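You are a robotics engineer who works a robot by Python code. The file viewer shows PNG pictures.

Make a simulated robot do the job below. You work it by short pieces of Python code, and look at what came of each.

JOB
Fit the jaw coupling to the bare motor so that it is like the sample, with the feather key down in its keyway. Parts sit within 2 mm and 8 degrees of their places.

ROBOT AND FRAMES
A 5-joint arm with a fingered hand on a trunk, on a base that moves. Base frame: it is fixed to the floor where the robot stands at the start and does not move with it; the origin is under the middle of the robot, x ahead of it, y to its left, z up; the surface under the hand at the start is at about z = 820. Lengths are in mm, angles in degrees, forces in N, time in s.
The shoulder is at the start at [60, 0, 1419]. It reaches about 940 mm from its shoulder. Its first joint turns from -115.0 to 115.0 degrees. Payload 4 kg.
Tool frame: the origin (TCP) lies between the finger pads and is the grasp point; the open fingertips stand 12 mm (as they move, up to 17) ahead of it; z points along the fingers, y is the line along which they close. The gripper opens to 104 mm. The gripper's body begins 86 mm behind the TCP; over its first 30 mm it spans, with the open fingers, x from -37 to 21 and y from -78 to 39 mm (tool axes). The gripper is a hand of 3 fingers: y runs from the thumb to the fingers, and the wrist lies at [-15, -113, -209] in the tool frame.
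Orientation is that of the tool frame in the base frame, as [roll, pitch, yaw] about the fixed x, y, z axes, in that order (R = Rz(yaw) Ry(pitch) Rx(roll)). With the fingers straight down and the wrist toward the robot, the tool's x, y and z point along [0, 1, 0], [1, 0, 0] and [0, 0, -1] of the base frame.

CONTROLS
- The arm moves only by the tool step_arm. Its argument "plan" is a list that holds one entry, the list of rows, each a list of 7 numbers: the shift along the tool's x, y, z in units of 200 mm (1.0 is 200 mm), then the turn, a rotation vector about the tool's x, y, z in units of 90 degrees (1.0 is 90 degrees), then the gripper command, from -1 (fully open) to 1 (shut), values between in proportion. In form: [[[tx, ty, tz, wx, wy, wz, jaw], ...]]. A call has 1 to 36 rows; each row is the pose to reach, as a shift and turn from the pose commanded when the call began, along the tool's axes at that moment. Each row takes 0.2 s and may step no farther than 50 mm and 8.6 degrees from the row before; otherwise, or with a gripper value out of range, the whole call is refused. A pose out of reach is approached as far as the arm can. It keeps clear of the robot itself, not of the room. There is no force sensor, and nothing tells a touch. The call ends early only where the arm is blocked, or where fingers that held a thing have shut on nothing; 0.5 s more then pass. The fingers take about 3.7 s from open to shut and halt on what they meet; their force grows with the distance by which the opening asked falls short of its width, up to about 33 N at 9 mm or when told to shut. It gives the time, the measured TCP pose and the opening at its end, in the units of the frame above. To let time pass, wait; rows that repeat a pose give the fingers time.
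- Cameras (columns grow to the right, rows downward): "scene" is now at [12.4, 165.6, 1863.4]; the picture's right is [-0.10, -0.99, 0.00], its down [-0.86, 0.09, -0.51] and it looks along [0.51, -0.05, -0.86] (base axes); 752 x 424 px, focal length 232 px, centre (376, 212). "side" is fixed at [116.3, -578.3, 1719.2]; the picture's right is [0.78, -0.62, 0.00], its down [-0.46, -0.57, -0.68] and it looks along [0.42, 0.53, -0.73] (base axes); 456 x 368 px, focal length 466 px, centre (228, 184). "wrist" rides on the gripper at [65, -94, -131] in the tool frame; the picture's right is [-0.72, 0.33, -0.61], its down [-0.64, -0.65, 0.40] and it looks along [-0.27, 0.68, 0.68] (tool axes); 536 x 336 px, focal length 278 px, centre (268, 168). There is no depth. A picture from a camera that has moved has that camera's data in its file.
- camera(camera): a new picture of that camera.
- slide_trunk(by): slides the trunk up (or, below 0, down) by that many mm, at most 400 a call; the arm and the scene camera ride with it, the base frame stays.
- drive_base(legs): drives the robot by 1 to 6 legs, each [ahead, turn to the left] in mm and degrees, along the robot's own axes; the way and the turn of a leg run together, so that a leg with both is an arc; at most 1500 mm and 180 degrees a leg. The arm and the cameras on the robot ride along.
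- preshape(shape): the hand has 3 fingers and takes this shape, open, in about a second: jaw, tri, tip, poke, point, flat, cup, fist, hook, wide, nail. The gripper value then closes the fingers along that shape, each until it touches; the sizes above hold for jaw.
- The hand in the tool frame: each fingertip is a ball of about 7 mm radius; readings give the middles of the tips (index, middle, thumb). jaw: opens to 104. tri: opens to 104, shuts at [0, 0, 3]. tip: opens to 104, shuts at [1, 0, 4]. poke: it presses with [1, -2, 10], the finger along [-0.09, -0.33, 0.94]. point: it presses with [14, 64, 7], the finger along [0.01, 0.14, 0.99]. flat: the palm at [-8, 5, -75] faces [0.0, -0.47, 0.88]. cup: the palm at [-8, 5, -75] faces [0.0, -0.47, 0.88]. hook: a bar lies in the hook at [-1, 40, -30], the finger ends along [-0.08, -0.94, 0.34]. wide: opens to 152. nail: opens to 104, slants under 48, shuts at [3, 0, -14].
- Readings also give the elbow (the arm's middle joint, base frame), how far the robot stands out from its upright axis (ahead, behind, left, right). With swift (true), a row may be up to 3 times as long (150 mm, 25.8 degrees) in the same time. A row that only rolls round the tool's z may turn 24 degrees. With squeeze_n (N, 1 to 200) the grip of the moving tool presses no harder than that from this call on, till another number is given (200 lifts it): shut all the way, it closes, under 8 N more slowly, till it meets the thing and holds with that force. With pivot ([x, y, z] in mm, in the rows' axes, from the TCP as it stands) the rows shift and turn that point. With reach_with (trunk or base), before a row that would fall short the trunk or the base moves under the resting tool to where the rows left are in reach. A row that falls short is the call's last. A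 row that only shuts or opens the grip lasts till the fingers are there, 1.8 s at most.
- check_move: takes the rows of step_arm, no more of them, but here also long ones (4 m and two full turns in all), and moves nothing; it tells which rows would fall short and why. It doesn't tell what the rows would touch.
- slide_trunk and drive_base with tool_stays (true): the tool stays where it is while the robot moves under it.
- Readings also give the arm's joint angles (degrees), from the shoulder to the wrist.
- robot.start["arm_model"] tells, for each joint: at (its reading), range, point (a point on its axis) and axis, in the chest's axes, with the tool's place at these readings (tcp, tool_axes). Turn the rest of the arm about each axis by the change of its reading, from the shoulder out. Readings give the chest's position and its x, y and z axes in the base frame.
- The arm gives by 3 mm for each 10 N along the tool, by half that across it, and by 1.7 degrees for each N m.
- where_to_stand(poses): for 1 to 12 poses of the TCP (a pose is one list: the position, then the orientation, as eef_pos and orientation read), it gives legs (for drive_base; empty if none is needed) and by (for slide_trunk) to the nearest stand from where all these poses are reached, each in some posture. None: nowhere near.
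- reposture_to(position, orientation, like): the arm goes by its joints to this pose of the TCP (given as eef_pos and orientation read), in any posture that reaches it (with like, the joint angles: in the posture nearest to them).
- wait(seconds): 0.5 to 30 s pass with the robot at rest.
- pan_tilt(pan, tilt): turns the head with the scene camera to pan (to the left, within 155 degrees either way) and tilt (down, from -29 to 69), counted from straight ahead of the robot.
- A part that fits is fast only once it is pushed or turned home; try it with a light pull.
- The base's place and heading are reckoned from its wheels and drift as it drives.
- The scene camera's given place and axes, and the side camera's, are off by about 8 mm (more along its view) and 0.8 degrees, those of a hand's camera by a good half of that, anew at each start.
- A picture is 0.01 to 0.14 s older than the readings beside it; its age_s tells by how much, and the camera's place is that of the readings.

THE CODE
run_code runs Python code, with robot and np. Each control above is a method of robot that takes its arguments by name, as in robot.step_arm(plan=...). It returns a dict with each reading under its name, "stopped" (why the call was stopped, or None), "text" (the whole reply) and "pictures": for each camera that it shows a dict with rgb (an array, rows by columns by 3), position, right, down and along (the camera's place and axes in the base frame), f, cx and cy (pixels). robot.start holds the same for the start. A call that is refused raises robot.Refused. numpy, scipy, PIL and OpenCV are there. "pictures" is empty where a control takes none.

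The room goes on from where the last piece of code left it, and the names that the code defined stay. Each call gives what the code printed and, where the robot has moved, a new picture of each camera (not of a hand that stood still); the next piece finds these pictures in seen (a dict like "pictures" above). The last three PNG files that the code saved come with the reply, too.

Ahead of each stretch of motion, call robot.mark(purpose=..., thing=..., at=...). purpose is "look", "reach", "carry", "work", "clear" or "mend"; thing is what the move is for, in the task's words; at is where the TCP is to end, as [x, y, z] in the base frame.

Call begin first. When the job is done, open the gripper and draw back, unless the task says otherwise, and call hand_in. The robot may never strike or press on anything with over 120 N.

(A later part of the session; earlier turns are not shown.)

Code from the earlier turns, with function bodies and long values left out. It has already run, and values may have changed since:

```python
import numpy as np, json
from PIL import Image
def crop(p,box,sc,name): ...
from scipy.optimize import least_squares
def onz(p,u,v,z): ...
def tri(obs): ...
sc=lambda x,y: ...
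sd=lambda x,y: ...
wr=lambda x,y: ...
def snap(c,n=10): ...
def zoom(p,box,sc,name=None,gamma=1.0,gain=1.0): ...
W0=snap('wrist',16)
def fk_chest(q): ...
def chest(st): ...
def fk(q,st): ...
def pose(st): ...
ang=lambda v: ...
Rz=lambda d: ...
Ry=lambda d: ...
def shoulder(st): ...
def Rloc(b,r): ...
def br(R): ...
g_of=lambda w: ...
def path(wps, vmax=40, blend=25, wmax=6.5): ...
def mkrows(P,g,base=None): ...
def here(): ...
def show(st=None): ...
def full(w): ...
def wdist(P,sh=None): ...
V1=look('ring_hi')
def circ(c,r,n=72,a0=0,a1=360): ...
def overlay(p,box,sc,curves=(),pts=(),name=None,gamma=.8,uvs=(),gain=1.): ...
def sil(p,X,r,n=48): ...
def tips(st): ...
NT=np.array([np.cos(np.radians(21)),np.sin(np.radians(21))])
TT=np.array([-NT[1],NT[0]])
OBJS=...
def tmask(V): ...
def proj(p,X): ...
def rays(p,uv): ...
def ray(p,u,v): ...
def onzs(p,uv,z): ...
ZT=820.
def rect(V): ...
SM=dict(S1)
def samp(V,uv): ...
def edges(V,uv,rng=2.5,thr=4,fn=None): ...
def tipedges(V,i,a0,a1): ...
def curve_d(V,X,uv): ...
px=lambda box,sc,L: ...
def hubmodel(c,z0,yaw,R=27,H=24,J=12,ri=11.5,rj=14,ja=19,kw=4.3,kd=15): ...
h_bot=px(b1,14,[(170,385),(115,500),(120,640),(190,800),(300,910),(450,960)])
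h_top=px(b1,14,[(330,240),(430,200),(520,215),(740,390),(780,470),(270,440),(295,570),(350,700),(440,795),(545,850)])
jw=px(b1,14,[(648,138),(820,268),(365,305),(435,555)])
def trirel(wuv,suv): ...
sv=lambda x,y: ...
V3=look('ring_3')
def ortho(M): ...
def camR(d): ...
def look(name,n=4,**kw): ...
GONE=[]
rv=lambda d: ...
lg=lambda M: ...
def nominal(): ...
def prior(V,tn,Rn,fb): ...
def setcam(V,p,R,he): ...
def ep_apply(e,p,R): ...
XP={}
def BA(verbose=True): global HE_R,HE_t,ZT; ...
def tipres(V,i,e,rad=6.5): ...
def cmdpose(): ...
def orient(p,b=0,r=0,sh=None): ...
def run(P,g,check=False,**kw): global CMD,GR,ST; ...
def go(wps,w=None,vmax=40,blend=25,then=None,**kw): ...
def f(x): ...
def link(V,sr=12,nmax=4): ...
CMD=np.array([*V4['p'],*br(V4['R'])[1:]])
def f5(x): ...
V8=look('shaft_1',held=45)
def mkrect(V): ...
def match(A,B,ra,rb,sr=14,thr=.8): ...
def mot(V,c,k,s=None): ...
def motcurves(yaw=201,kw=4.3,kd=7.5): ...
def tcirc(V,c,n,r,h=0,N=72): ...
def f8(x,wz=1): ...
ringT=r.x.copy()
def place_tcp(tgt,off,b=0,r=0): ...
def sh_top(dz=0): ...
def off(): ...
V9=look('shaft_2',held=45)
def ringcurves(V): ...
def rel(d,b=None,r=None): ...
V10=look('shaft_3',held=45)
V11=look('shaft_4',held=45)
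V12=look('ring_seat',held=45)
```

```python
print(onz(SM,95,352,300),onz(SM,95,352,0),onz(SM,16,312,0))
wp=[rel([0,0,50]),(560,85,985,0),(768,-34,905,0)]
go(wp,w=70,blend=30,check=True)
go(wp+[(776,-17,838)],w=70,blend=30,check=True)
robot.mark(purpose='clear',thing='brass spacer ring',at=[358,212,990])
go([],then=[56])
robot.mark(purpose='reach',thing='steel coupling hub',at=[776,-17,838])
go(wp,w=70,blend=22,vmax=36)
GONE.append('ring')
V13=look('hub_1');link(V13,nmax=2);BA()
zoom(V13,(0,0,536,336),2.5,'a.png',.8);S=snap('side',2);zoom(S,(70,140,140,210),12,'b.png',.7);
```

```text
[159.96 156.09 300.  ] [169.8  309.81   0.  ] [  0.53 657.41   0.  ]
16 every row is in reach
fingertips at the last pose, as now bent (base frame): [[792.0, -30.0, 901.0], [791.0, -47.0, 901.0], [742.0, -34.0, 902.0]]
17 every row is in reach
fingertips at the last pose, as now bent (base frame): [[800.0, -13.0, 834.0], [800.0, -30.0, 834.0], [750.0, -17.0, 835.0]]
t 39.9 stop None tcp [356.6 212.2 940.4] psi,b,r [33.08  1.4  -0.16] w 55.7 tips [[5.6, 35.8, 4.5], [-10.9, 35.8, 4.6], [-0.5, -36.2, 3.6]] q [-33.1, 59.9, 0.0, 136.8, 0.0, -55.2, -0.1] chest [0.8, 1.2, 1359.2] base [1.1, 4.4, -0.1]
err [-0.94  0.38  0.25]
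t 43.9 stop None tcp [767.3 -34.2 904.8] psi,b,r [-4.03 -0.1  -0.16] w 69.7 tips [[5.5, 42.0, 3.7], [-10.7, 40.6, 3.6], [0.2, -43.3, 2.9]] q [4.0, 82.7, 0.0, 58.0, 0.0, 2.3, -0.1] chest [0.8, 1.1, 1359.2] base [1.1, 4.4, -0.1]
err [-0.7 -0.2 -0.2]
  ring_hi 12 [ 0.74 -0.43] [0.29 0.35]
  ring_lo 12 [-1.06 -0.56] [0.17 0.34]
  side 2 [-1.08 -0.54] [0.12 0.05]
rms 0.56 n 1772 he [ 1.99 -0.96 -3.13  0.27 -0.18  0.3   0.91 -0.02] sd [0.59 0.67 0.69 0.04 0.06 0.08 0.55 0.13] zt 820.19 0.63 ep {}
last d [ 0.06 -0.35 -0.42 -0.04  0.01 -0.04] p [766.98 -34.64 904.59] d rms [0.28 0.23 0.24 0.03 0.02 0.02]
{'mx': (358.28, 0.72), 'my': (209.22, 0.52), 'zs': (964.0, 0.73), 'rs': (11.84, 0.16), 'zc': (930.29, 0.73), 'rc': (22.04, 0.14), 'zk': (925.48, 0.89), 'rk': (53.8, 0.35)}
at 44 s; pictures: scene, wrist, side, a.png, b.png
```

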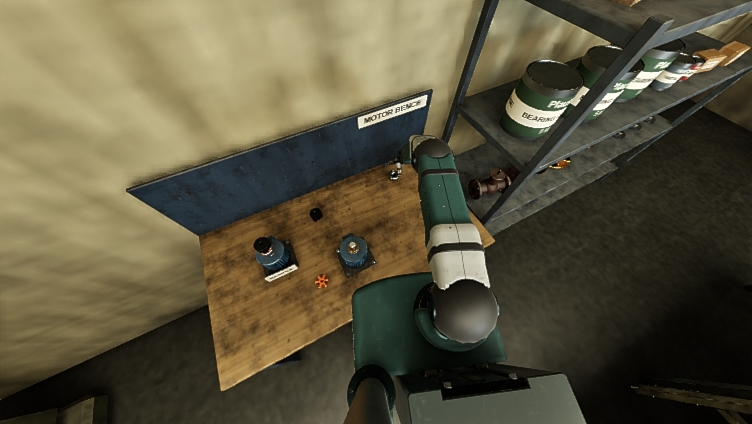

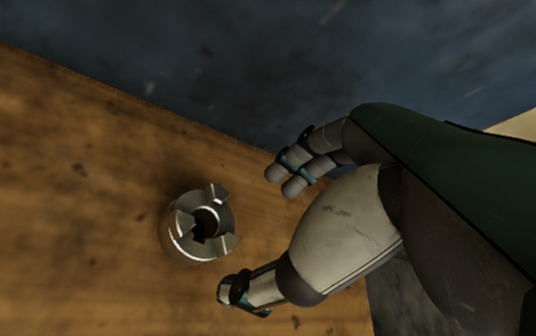

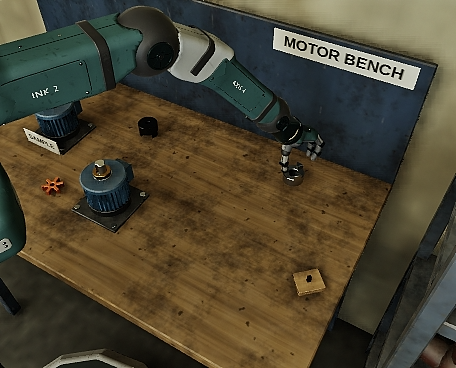

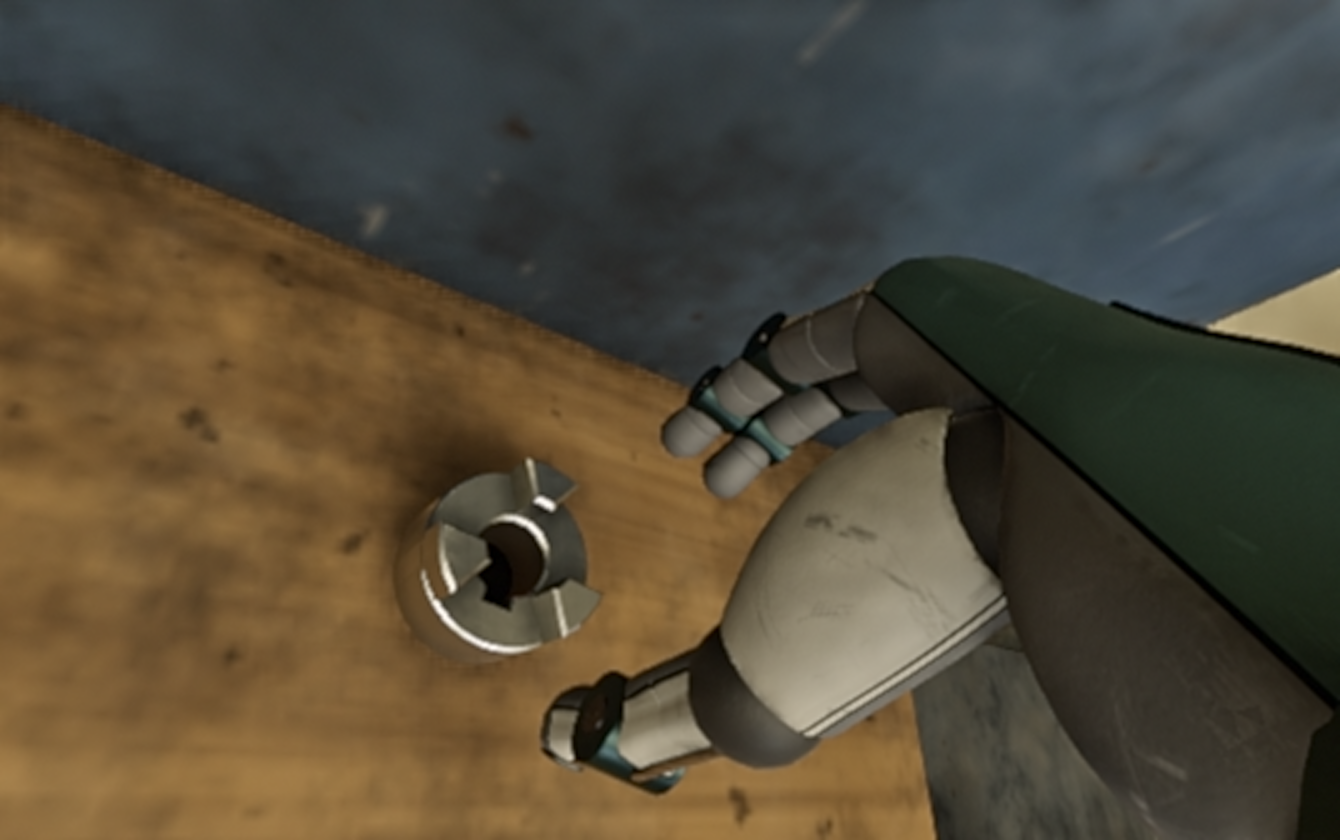

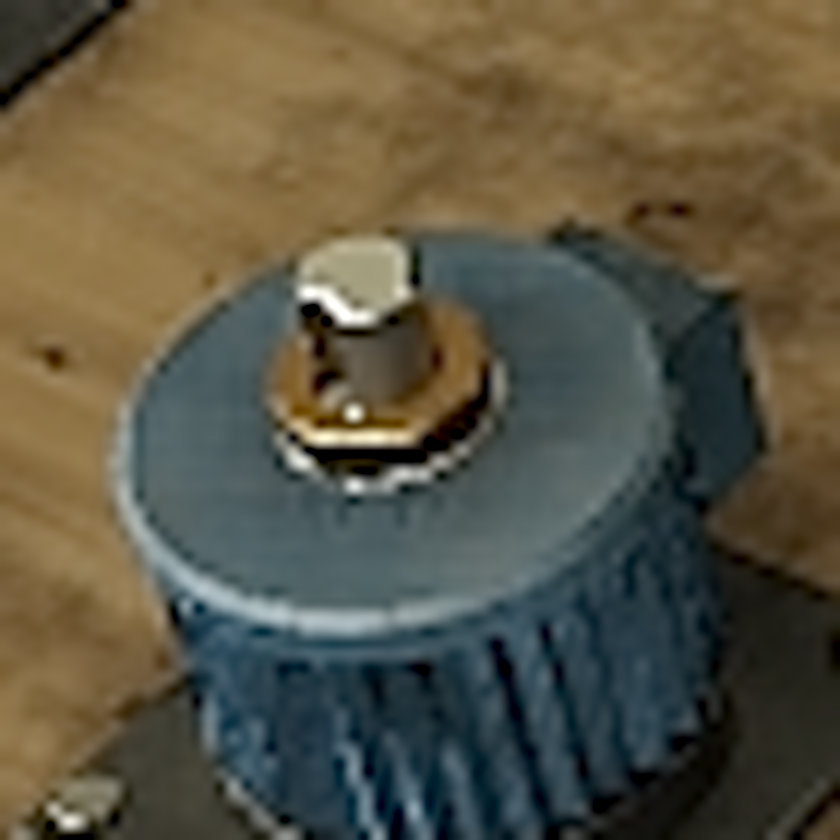

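```python
zoom(V13,(152,176,248,272),11,'a.png',.6);zoom(V3,(246,84,326,164),13,'b.png',.6);
```

```text
at 44 s; pictures: a.png, b.png
```

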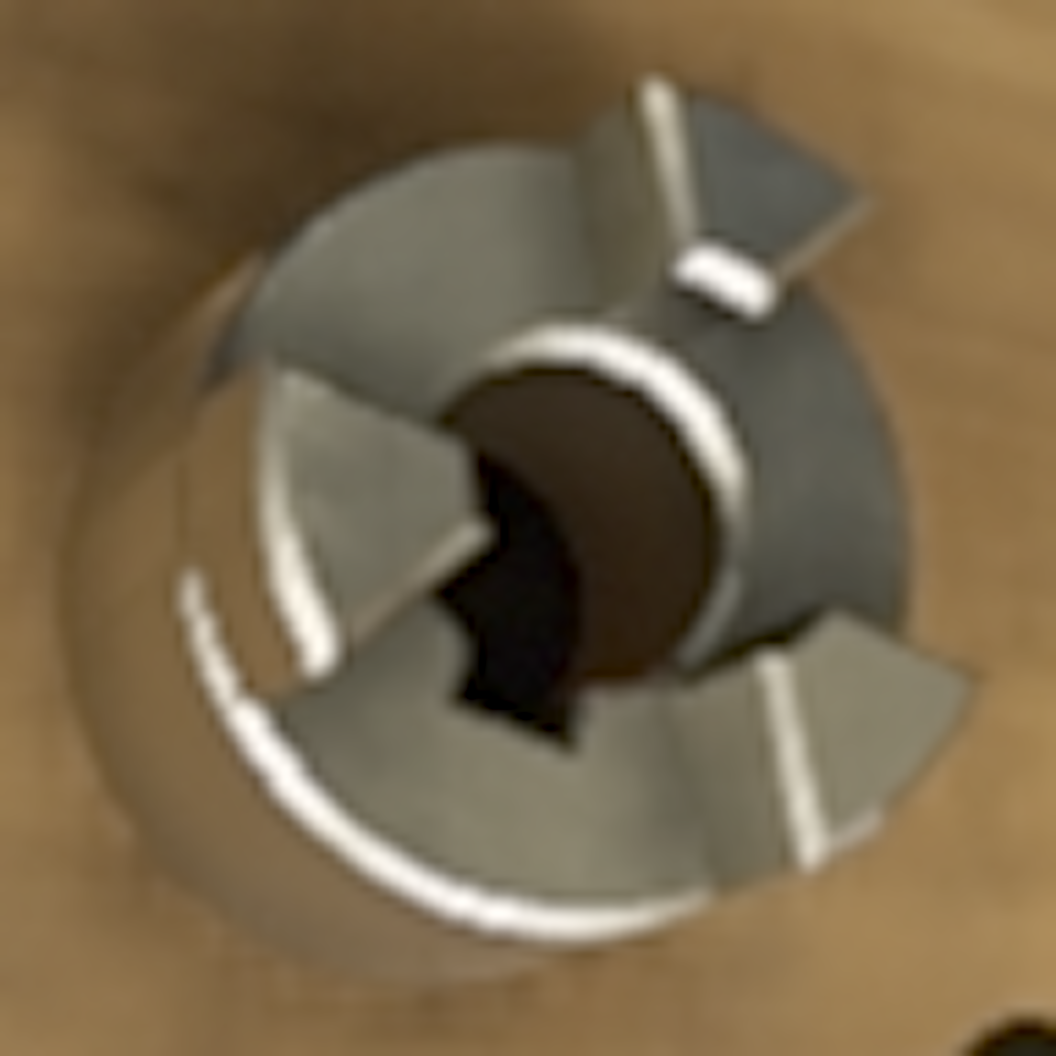

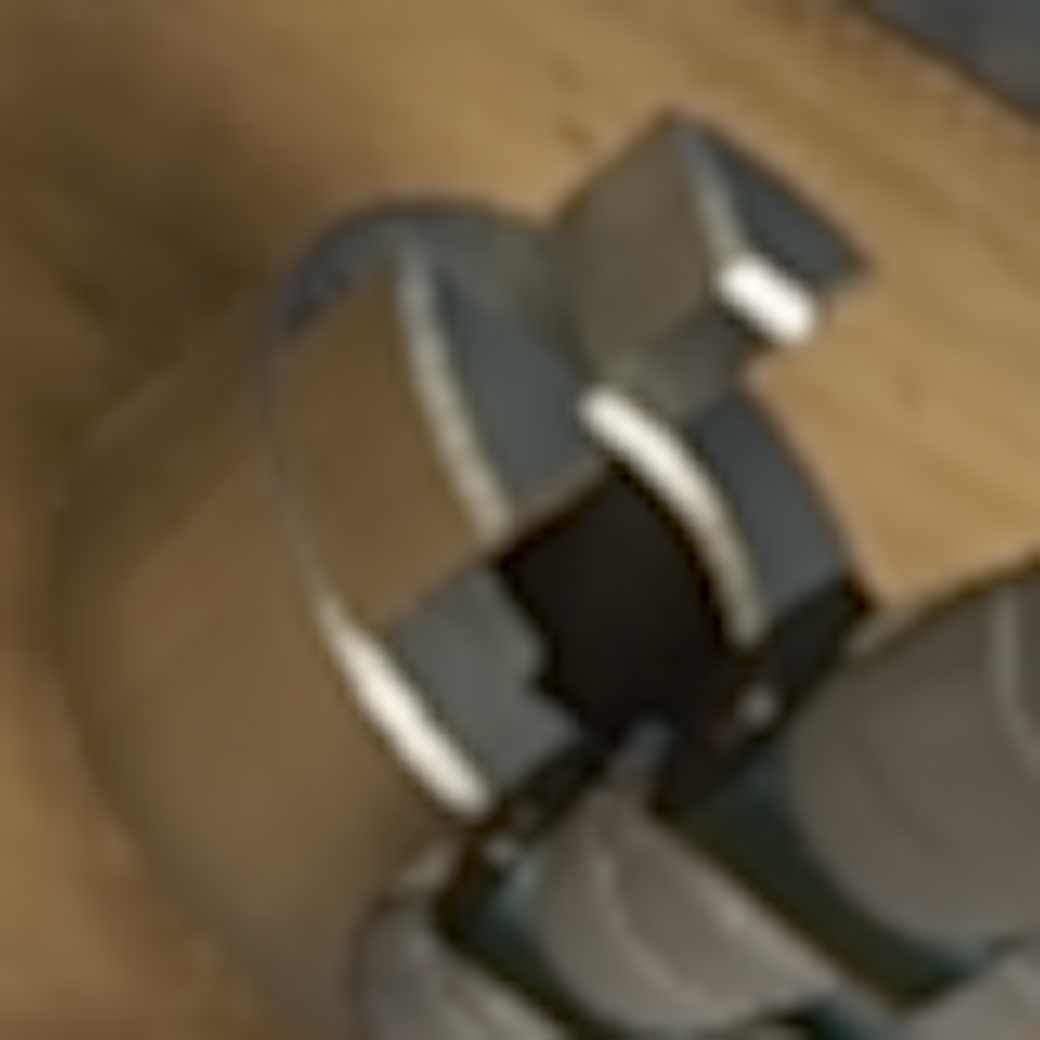

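```python
HD=dict(R=28.,H=23.,J=14.,ja=19.,rj=15.,ji=12.,ri=12.3,kw=4.3,kd=15.5)
pol=lambda r,a,z:np.array([r*np.cos(np.radians(a)),r*np.sin(np.radians(a)),z])
def hubpt(n,D):
    # local frame: +x toward the keyway, z up from the hub's bottom. jaws: F(180) L(-60) R(+60)
    if n[0]=='K': s=1 if n[2]=='+' else -1; return np.array([D['kd'] if n[1]=='o' else np.sqrt(D['ri']**2-D['kw']**2),s*D['kw'],D['H']])
    a={'F':180,'L':-60,'R':60}[n[0]];s=1 if n[2]=='+' else -1;z=D['H']+(0 if n.endswith('b') else D['J'])
    return pol(D['R'],a+s*D['ja'],z) if n[1]=='o' else pol(D['rj'],a+s*D['ji'],z)
def hubcv(D):
    cv=[circ((0,0,0),D['R']),circ((0,0,D['H']),D['R']),circ((0,0,D['H']),D['ri']),np.array([hubpt(n,D) for n in('Ki+','Ko+','Ko-','Ki-')])]
    for j,a in zip('FLR',(180,-60,60)):
        o=circ((0,0,D['H']+D['J']),D['R'],8,a-D['ja'],a+D['ja']);cv.append(np.vstack([hubpt(j+'o-b',D),o,hubpt(j+'o+b',D),o[-1],hubpt(j+'i+',D),hubpt(j+'i-',D),o[0]]))
    return cv
def hubres(V,ob,c,M,D):
    T=lambda X:np.array(X)@M.T+c;cv=hubcv(D);o=[]
    for k,i in(('bot',0),('top',1),('in',2)):
        if k in ob:o.append(curve_d(V,T(cv[i]),ob[k]))
    for n,uv in ob['pts'].items(): o.append(proj(V,T(hubpt(n,D)))-uv)
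    return np.concatenate(o)
def mkob(b,s,pts,**kw):
    o={k.rstrip('_'):px(b,s,v) for k,v in kw.items()};o['pts']={k:px(b,s,v) for k,v in pts.items()};return o
o13=mkob((152,176),11,{'Fo+':(645,72),'Fo-':(878,203),'Fi+':(685,262),'Fi-':(768,305),'Lo-':(265,358),'Lo+':(322,675),'Li-':(472,448),'Li+':(498,535),'Ro-':(810,872),'Ro+':(980,678),'Ri-':(765,655),'Ri+':(835,610),'Ko-':(455,700),'Ko+':(573,757),'Ki-':(472,642),'Ki+':(585,692)},
 top=[(500,143),(390,168),(290,235),(860,370),(900,470),(912,570),(183,600),(250,765),(380,885),(550,938)],bot=[(58,600),(90,750),(190,890),(380,985),(85,470)],in_=[(640,686),(440,600)])
o3=mkob((246,84),13,{'Fo+':(675,105),'Fo-':(875,268),'Lo-':(405,240),'Lo+':(497,548),'Ko-':(535,690),'Fi+':(730,275),'Fi-':(805,335)},top=[(420,193),(320,232),(790,440),(850,550),(265,430),(320,625),(400,750)],bot=[(52,560),(75,720),(170,900)])
o1=dict(bot=h_bot,top=h_top,pts=dict(zip(['Fo+','Fo-','Lo-','Lo+'],jw)))
def fh(x):
    D=dict(zip(HD,x[3:]));return np.concatenate([hubres(V,o,np.array([x[0],x[1],ZT]),Rz(x[2]),D) for V,o in[(V13,o13),(V3,o3),(V1,o1)]])
r=least_squares(fh,[776,-19,190,*HD.values()]);HD=dict(zip(HD,r.x[3:]));hub=r.x[:3];print(hub,{k:round(float(v),2) for k,v in HD.items()},r.fun.std())
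hubW=lambda c,M:[X@M.T+c for X in hubcv(HD)]
overlay(V13,(152,176,248,272),11,hubW([*hub[:2],ZT],Rz(hub[2])),name='a.png',gamma=.6)
# shaft keyway heading
o=[]
for V,b,s,A,B in[(V8,(115,190),12,(603,365),(757,503)),(V12,(180,150),7,(692,466),(781,566))]:
    A,B=onzs(V,px(b,s,[A,B]),XP['zs']-.3);c=sh_top();print(ang(B-A)-90+360,ang((A+B)/2-c)+360,np.linalg.norm(B-A),np.linalg.norm(((A+B)/2-c)[:2]))
A,B=onzs(V8,px((115,190),12,[(555,438),(690,547)]),XP['zs']-.3);print(ang(B-A)+270,ang((A+B)/2-c)+360,np.linalg.norm(B-A))
A,B=onzs(V8,px((115,190),12,[(398,565),(505,660)]),XP['zc']+10);print(ang(B-A)+270,ang((A+B)/2-c)+360,np.linalg.norm(B-A))
A,B,C=onzs(V9,[(44,275),(170,183),(104,335)],826);print(ang(B-A),ang(C-A)+90)
```

```text
[775.98 -18.88 189.66] {'R': 28.16, 'H': 23.15, 'J': 14.17, 'ja': 20.66, 'rj': 14.55, 'ji': 12.74, 'ri': 12.05, 'kw': 4.49, 'kd': 15.16} 0.5343127686108107
200.0964482021542 204.09662740528844 10.233846687584816 6.6790769491413355
202.59639754476962 204.83129171862586 11.048150111285857 6.828896619522081
202.82018634844752 201.3997298721153 8.429489232373196
199.41578753686548 201.7671705041023 7.5856964938617155
20.272490946292955 20.432842821287622
at 44 s; pictures: a.png
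```

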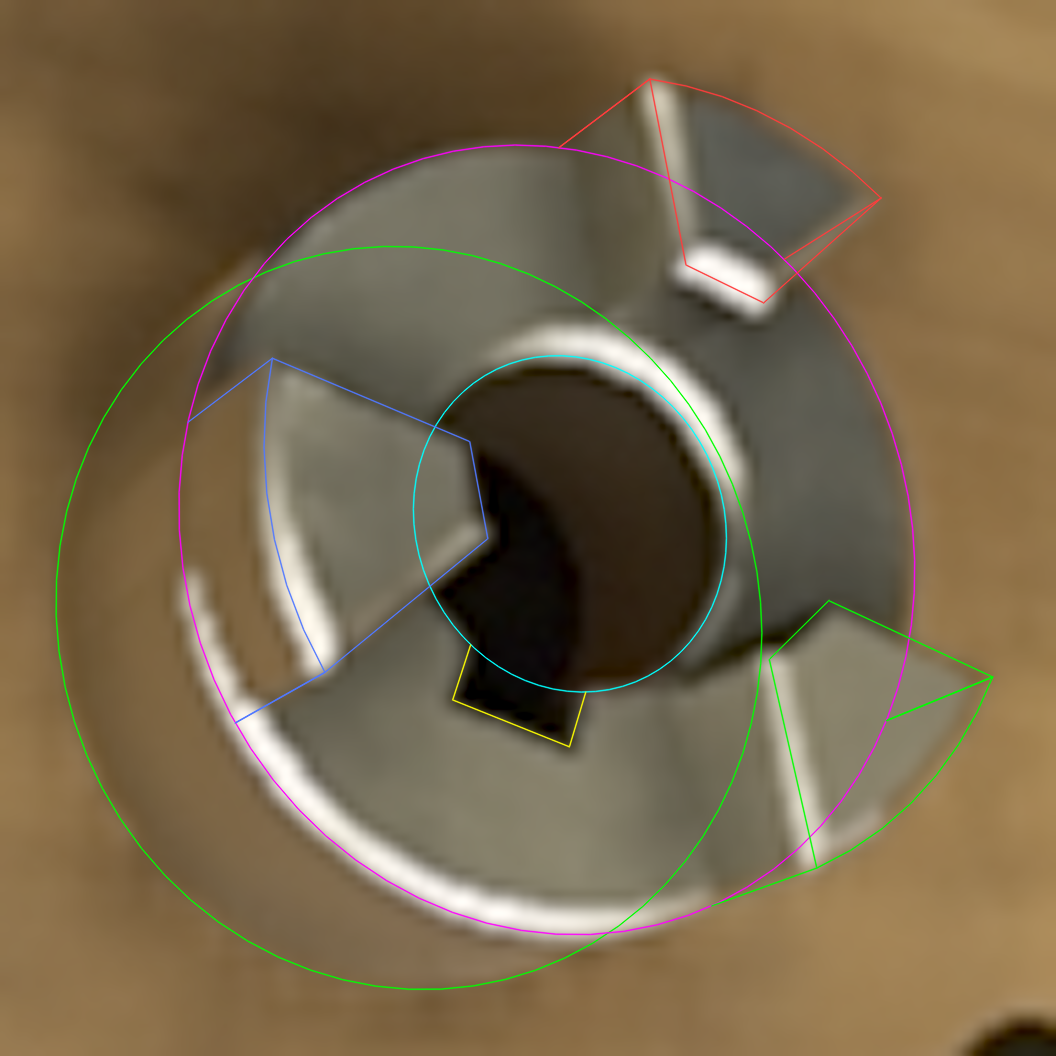

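```python
t=place_tcp([*hub[:2],839.5],np.array([-2.2,0,0]))-off();print(t)
robot.mark(purpose='reach',thing='steel coupling hub',at=[776,-16.7,839.5])
go([(t[0],t[1],878),t],vmax=16,blend=12,then=[0,0],squeeze_n=22)
V14=look('hub_grip',held=45);link(V14,nmax=2);BA()
overlay(V14,(210,160,330,290),8,hubW([*hub[:2],ZT],Rz(hub[2])),name='a.png',gamma=.6);
```

```text
[777.11 -16.05 839.91]
t 47.2 stop None tcp [777.2 -16.1 838.6] psi,b,r [-2.36  0.    0.17] w 45.2 tips [[5.4, 29.1, 4.4], [-10.9, 30.2, 4.1], [1.2, -34.3, 3.3]] q [2.4, 97.4, 0.0, 38.7, 0.0, 6.9, 0.1] chest [0.9, 1.3, 1359.2] base [1.1, 4.4, -0.1]
err [ 0.09 -0.05 -1.31]
  ring_hi 13 [ 1.18 -0.31] [0.65 0.34]
  hub_1 12 [0.23 0.12] [0.38 0.19]
  side 2 [-0.77 -0.26] [0.08 0.07]
rms 0.56 n 1826 he [ 1.97 -1.03 -3.16  0.28 -0.18  0.29  0.9  -0.02] sd [0.59 0.67 0.68 0.04 0.06 0.07 0.53 0.13] zt 820.22 0.63 ep {}
last d [ 0.07 -0.17  0.11 -0.   -0.04 -0.03] p [777.7  -15.49 838.91] d rms [0.27 0.23 0.24 0.02 0.03 0.02]
{'mx': (358.19, 0.71), 'my': (209.19, 0.51), 'zs': (964.02, 0.72), 'rs': (11.85, 0.16), 'zc': (930.31, 0.73), 'rc': (22.04, 0.14), 'zk': (925.5, 0.88), 'rk': (53.8, 0.35)}
at 47 s; pictures: scene, wrist, side, a.png
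```

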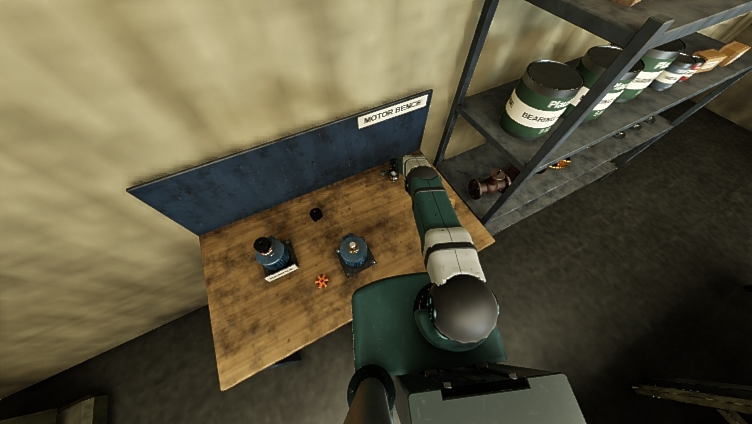

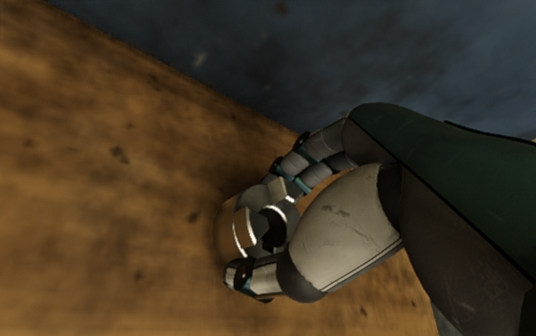

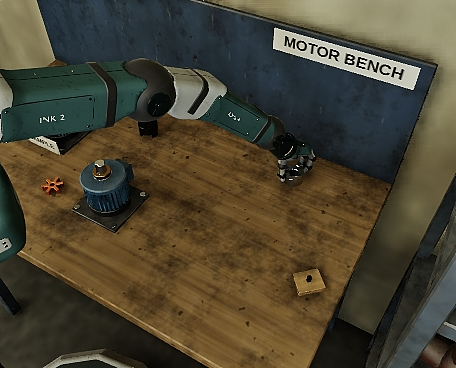

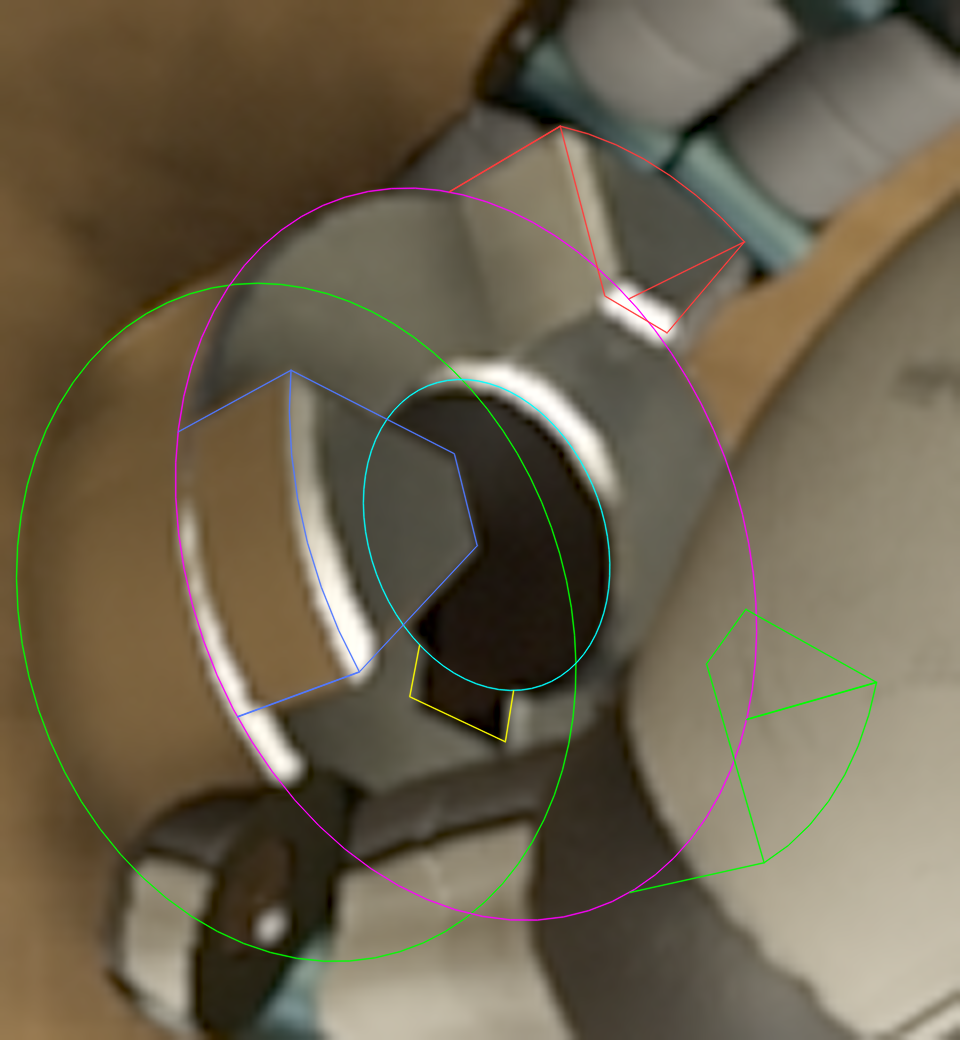

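```python
zoom(V9,(0,122,76,198),13,'a.png',.8)
Image.fromarray(np.hstack([zoom(V9,(229,80,284,135),12,None,.45),zoom(V12,(244,66,299,121),12,None,.45)])).save('b.png')
cs=onzs(SM,[(289+x/12,262+(y-480)/12) for x,y in[(48,620),(347,560),(442,787),(122,862)]],832)
print(cs,[ (round(ang(cs[(i+1)%4]-cs[i]),1),round(np.linalg.norm(cs[(i+1)%4]-cs[i]),1)) for i in range(4)])
C=snap('scene',2);zoom(C,(200,230,620,424),3,'c.png',.5);
```

```text
[[ 566.44 -232.46  832.  ]
 [ 618.44 -258.06  832.  ]
 [ 597.13 -301.84  832.  ]
 [ 541.89 -276.45  832.  ]] [(np.float64(-26.2), np.float64(58.0)), (np.float64(-115.9), np.float64(48.7)), (np.float64(155.3), np.float64(60.8)), (np.float64(60.8), np.float64(50.4))]
at 47 s; pictures: a.png, b.png, c.png
```

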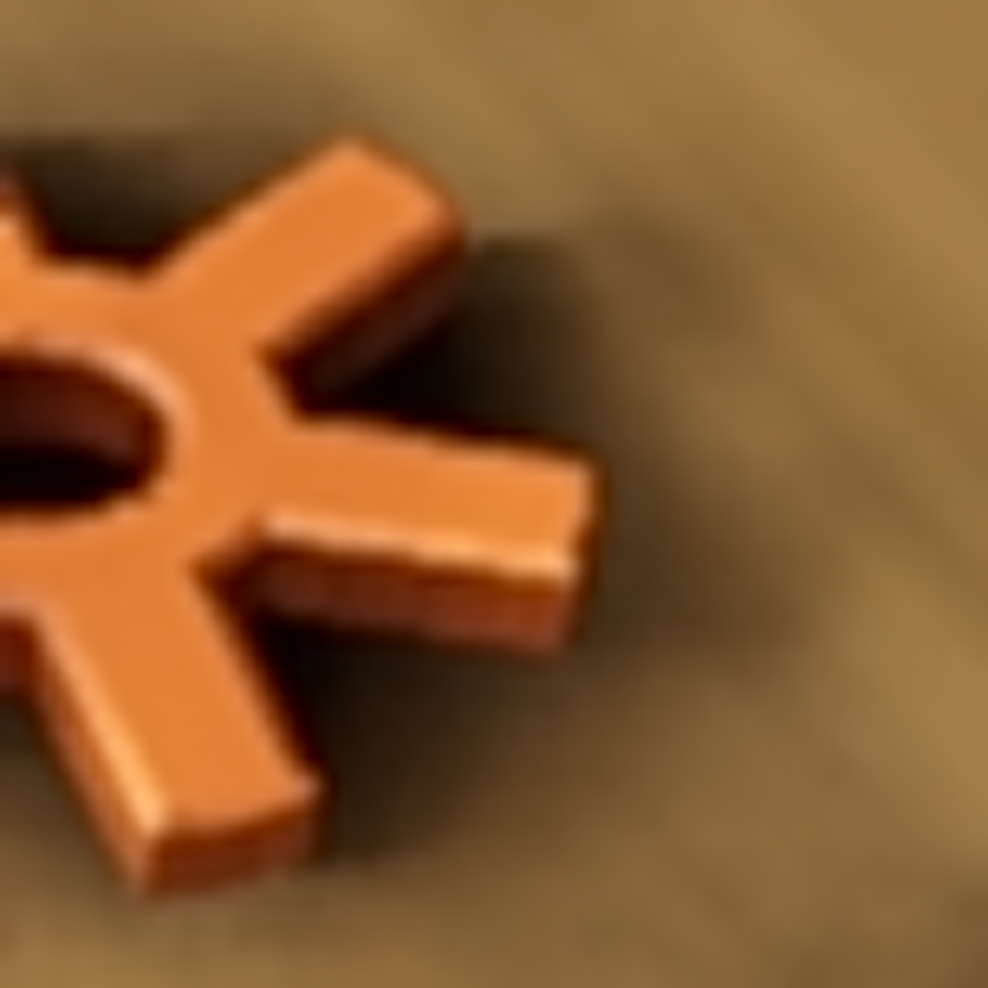

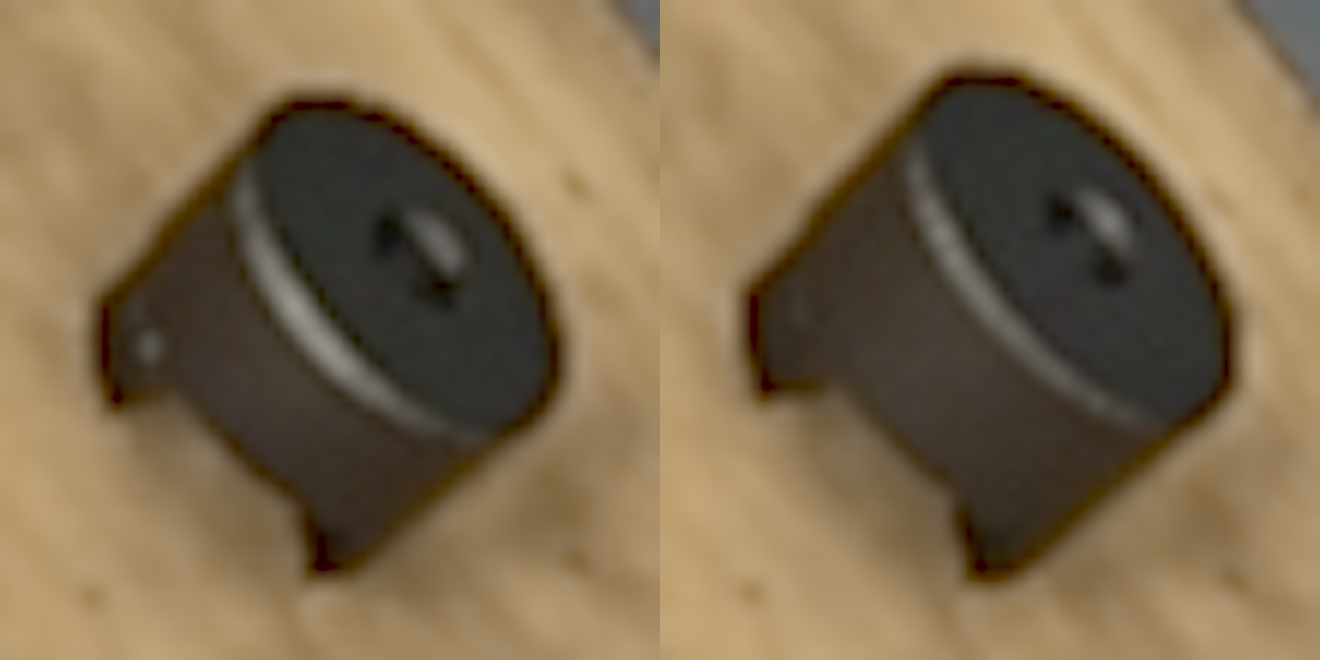

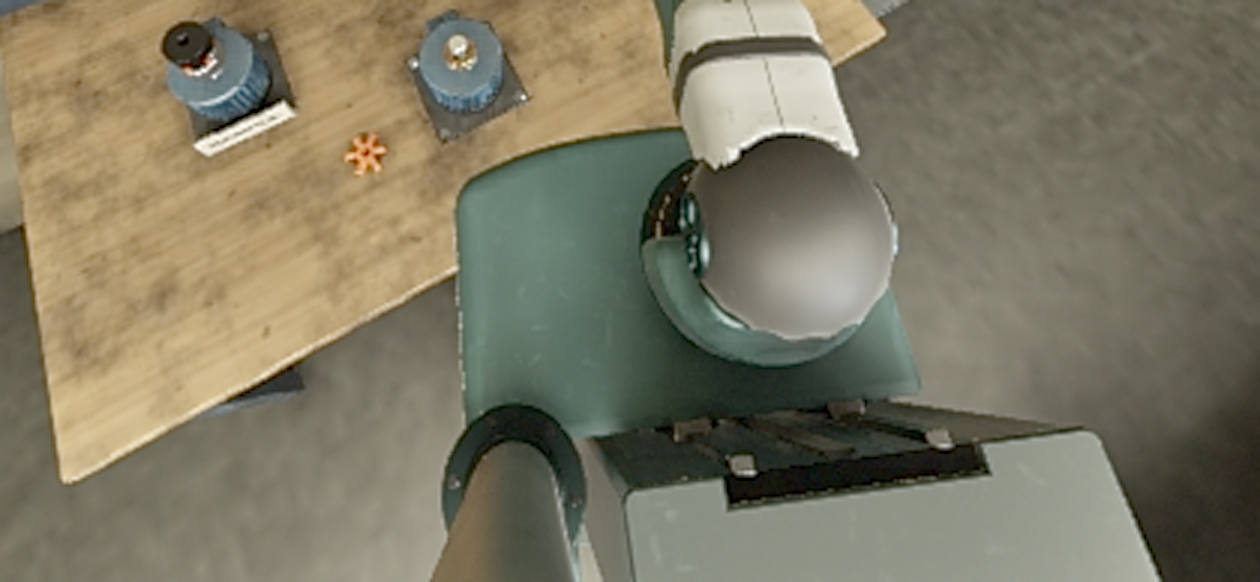

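```python
b9=mkob((229,80),12,{'Lo+b':(108,408),'Ro-b':(310,580)},top=[(320,92),(430,140),(520,230),(565,350),(545,410),(275,110)])
b12=mkob((244,66),12,{'Lo+b':(100,400),'Ro-b':(312,583)},top=[(320,68),(430,115),(530,220),(578,350),(565,395),(280,82)])
b8=mkob((182,52),16,{'Lo+b':(168,625),'Ro-b':(490,850)},top=[(430,145),(600,205),(750,350),(818,510),(780,605),(345,178)])
def blackres(V,o,c,yaw,Ht):
    return np.r_[curve_d(V,circ((*c,ZT+Ht),28.3),o['top']),proj(V,pol(28,yaw-39.5,ZT)+[*c,0])-o['pts']['Lo+b'],proj(V,pol(28,yaw+39.5,ZT)+[*c,0])-o['pts']['Ro-b']]
r=least_squares(lambda x:np.concatenate([blackres(V,o,x[:2],x[2],x[3]) for V,o in[(V8,b8),(V9,b9),(V12,b12)]]),[589,392,215,37]);print('black: centre, gap heading, height',r.x,r.fun.std());black=r.x.copy()
sp9=px((0,122),13,[(350,135),(462,215),(600,462),(580,580),(325,790),(150,845)])
sp0=[(10+(x-640)/8,135+y/8) for x,y in[(712,160),(897,70),(1155,150),(1268,308),(1132,417),(833,342)]]
def fs(x):
    c=np.array([x[0],x[1],ZT+x[3]]);yaw,R,w=x[2],x[4],x[5]
    P=[c+Rz(yaw-60*k)@[R,s*w,0] for k in range(3) for s in(1,-1)];Q=[c+pol(R,yaw+120-60*k,0) for k in range(6)]
    return np.r_[(proj(V9,P)-sp9).ravel(),(proj(W0,Q)-sp0).ravel()]
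r=least_squares(fs,[271,356,37,11,27,4]);print('spider',r.x,r.fun.std());spider=r.x.copy()
for n,q,z in[('leg foot',(200+300/3,230+378/3),0),('col',(200+625/3,230+490/3),1500),('col',(200+1095/3,230+428/3),1500),('plat',(200+460/3,230+190/3),1230),('plat',(200+920/3,230+388/3),1230),('shelf post',(478,228),0),('shelf post',(434,172),0),('thing right',(625,388),400),('thing right',(625,388),800),('thing left',(117,398),0)]:
    X=onz(C,*q,z);print(n,X,X[:2]@NT,X[:2]@TT)
print(onzs(SM,[(47,366),(70,354),(100,350),(143,364)],250))
zoom(snap('side',2),(0,240,200,368),6,'a.png',.45);
```

```text
black: centre, gap heading, height [582.35 380.8  217.56  32.91] 0.39991826820764664
spider [267.47 350.92  36.73  13.37  26.98   4.18] 0.31433615318684444
leg foot [ 29.69 668.41   0.  ] 267.25853238164854 613.3706643235155
col [ -29.75  136.21 1500.  ] 21.044369225356284 137.82453374437782
col [ -29.84  -35.17 1500.  ] -40.467364660821644 -22.140797764968916
plat [ 133.11  207.24 1230.  ] 198.53551439536415 145.77250736332002
plat [ -32.93 -104.22 1230.  ] -68.09157458211149 -85.49284116473507
shelf post [ 825.28 -810.8     0.  ] 479.8974262547974 -1052.6951699072358
shelf post [1483.69 -576.16   -0.  ] 1178.6642200823646 -1069.5992248205591
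thing right [ -271.69 -1019.9    400.  ] -619.1487212299164 -854.7945094709156
thing right [-190.73 -682.12  800.  ] -422.5105315430823 -568.4671058321163
thing left [ -74.97 1769.59    0.  ] 564.174049164326 1678.9171114843152
[[ 21.26 236.44 250.  ]
 [ 95.48 226.35 250.  ]
 [177.24 177.42 250.  ]
 [261.61  50.94 250.  ]]
at 47 s; pictures: a.png
```

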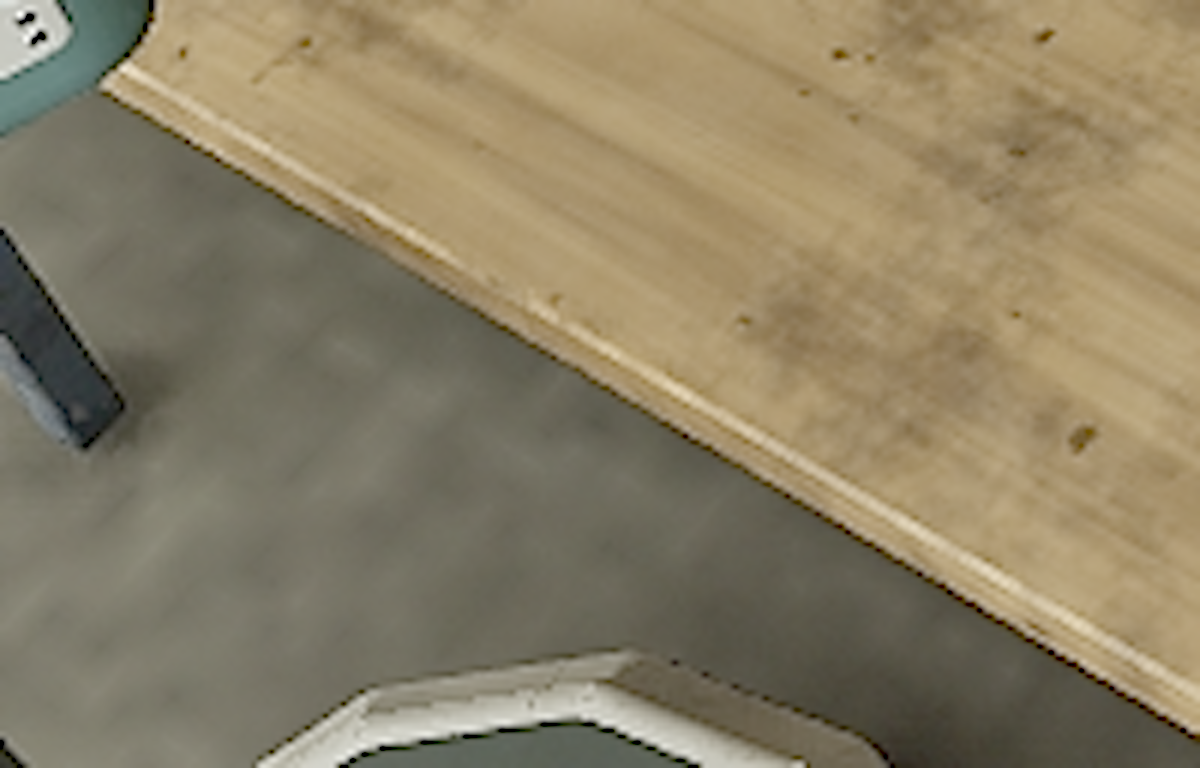

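```python
OBJS['black']=[(582,381,48,820,856)];OBJS['spider']=[(267.5,351,45,820,835)];OBJS['motor']=[(358,209,104,820,832),(358,209,62,820,930),(414,230,40,820,920),(358,209,32,820,1005)]
robot.mark(purpose='carry',thing='steel coupling hub',at=[358,211,960])
wp=[rel([-3,0,70]),(540,180,1012),(352,330,1018)];print(wdist(wp))
go(wp,vmax=32,blend=45)
GONE.append('hub')
V15=look('hub_carry',held=48);link(V15,nmax=2);BA()
zoom(V15,(205,160,325,290),8,'a.png',.6);zoom(V15,(0,0,536,336),2.5,'b.png',.7);
```

```text
[646.01 420.94 351.19]
t 52.0 stop None tcp [ 351.4  328.3 1019.8] psi,b,r [46.34  0.   -0.33] w 43.6 tips [[5.4, 29.1, 4.4], [-10.9, 30.2, 4.1], [-1.6, -34.0, 2.6]] q [-46.5, 43.6, 0.0, 132.2, 0.0, -32.7, -0.2] chest [0.6, 0.8, 1358.1] base [1.1, 4.4, -0.1]
err [-0.6 -1.7  1.8]
  shaft_2 9 [-2.54 -2.24] [0.08 0.09]
  shaft_3 9 [-1.95 -2.5 ] [0.25 0.18]
  side 6 [-1.43 -5.96] [0.46 1.4 ]
rms 0.56 n 1874 he [ 2.28 -0.72 -3.11  0.3  -0.16  0.3   0.7   0.  ] sd [0.57 0.63 0.67 0.04 0.05 0.07 0.47 0.12] zt 819.99 0.62 ep {}
last d [-0.58 -0.47 -0.13 -0.04  0.04  0.01] p [ 350.97  327.7  1018.73] d rms [0.31 0.25 0.23 0.03 0.03 0.02]
{'mx': (358.37, 0.67), 'my': (209.72, 0.48), 'zs': (964.01, 0.71), 'rs': (11.85, 0.16), 'zc': (930.26, 0.72), 'rc': (22.05, 0.14), 'zk': (925.43, 0.88), 'rk': (53.84, 0.35)}
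at 52 s; pictures: scene, wrist, side, a.png, b.png
```

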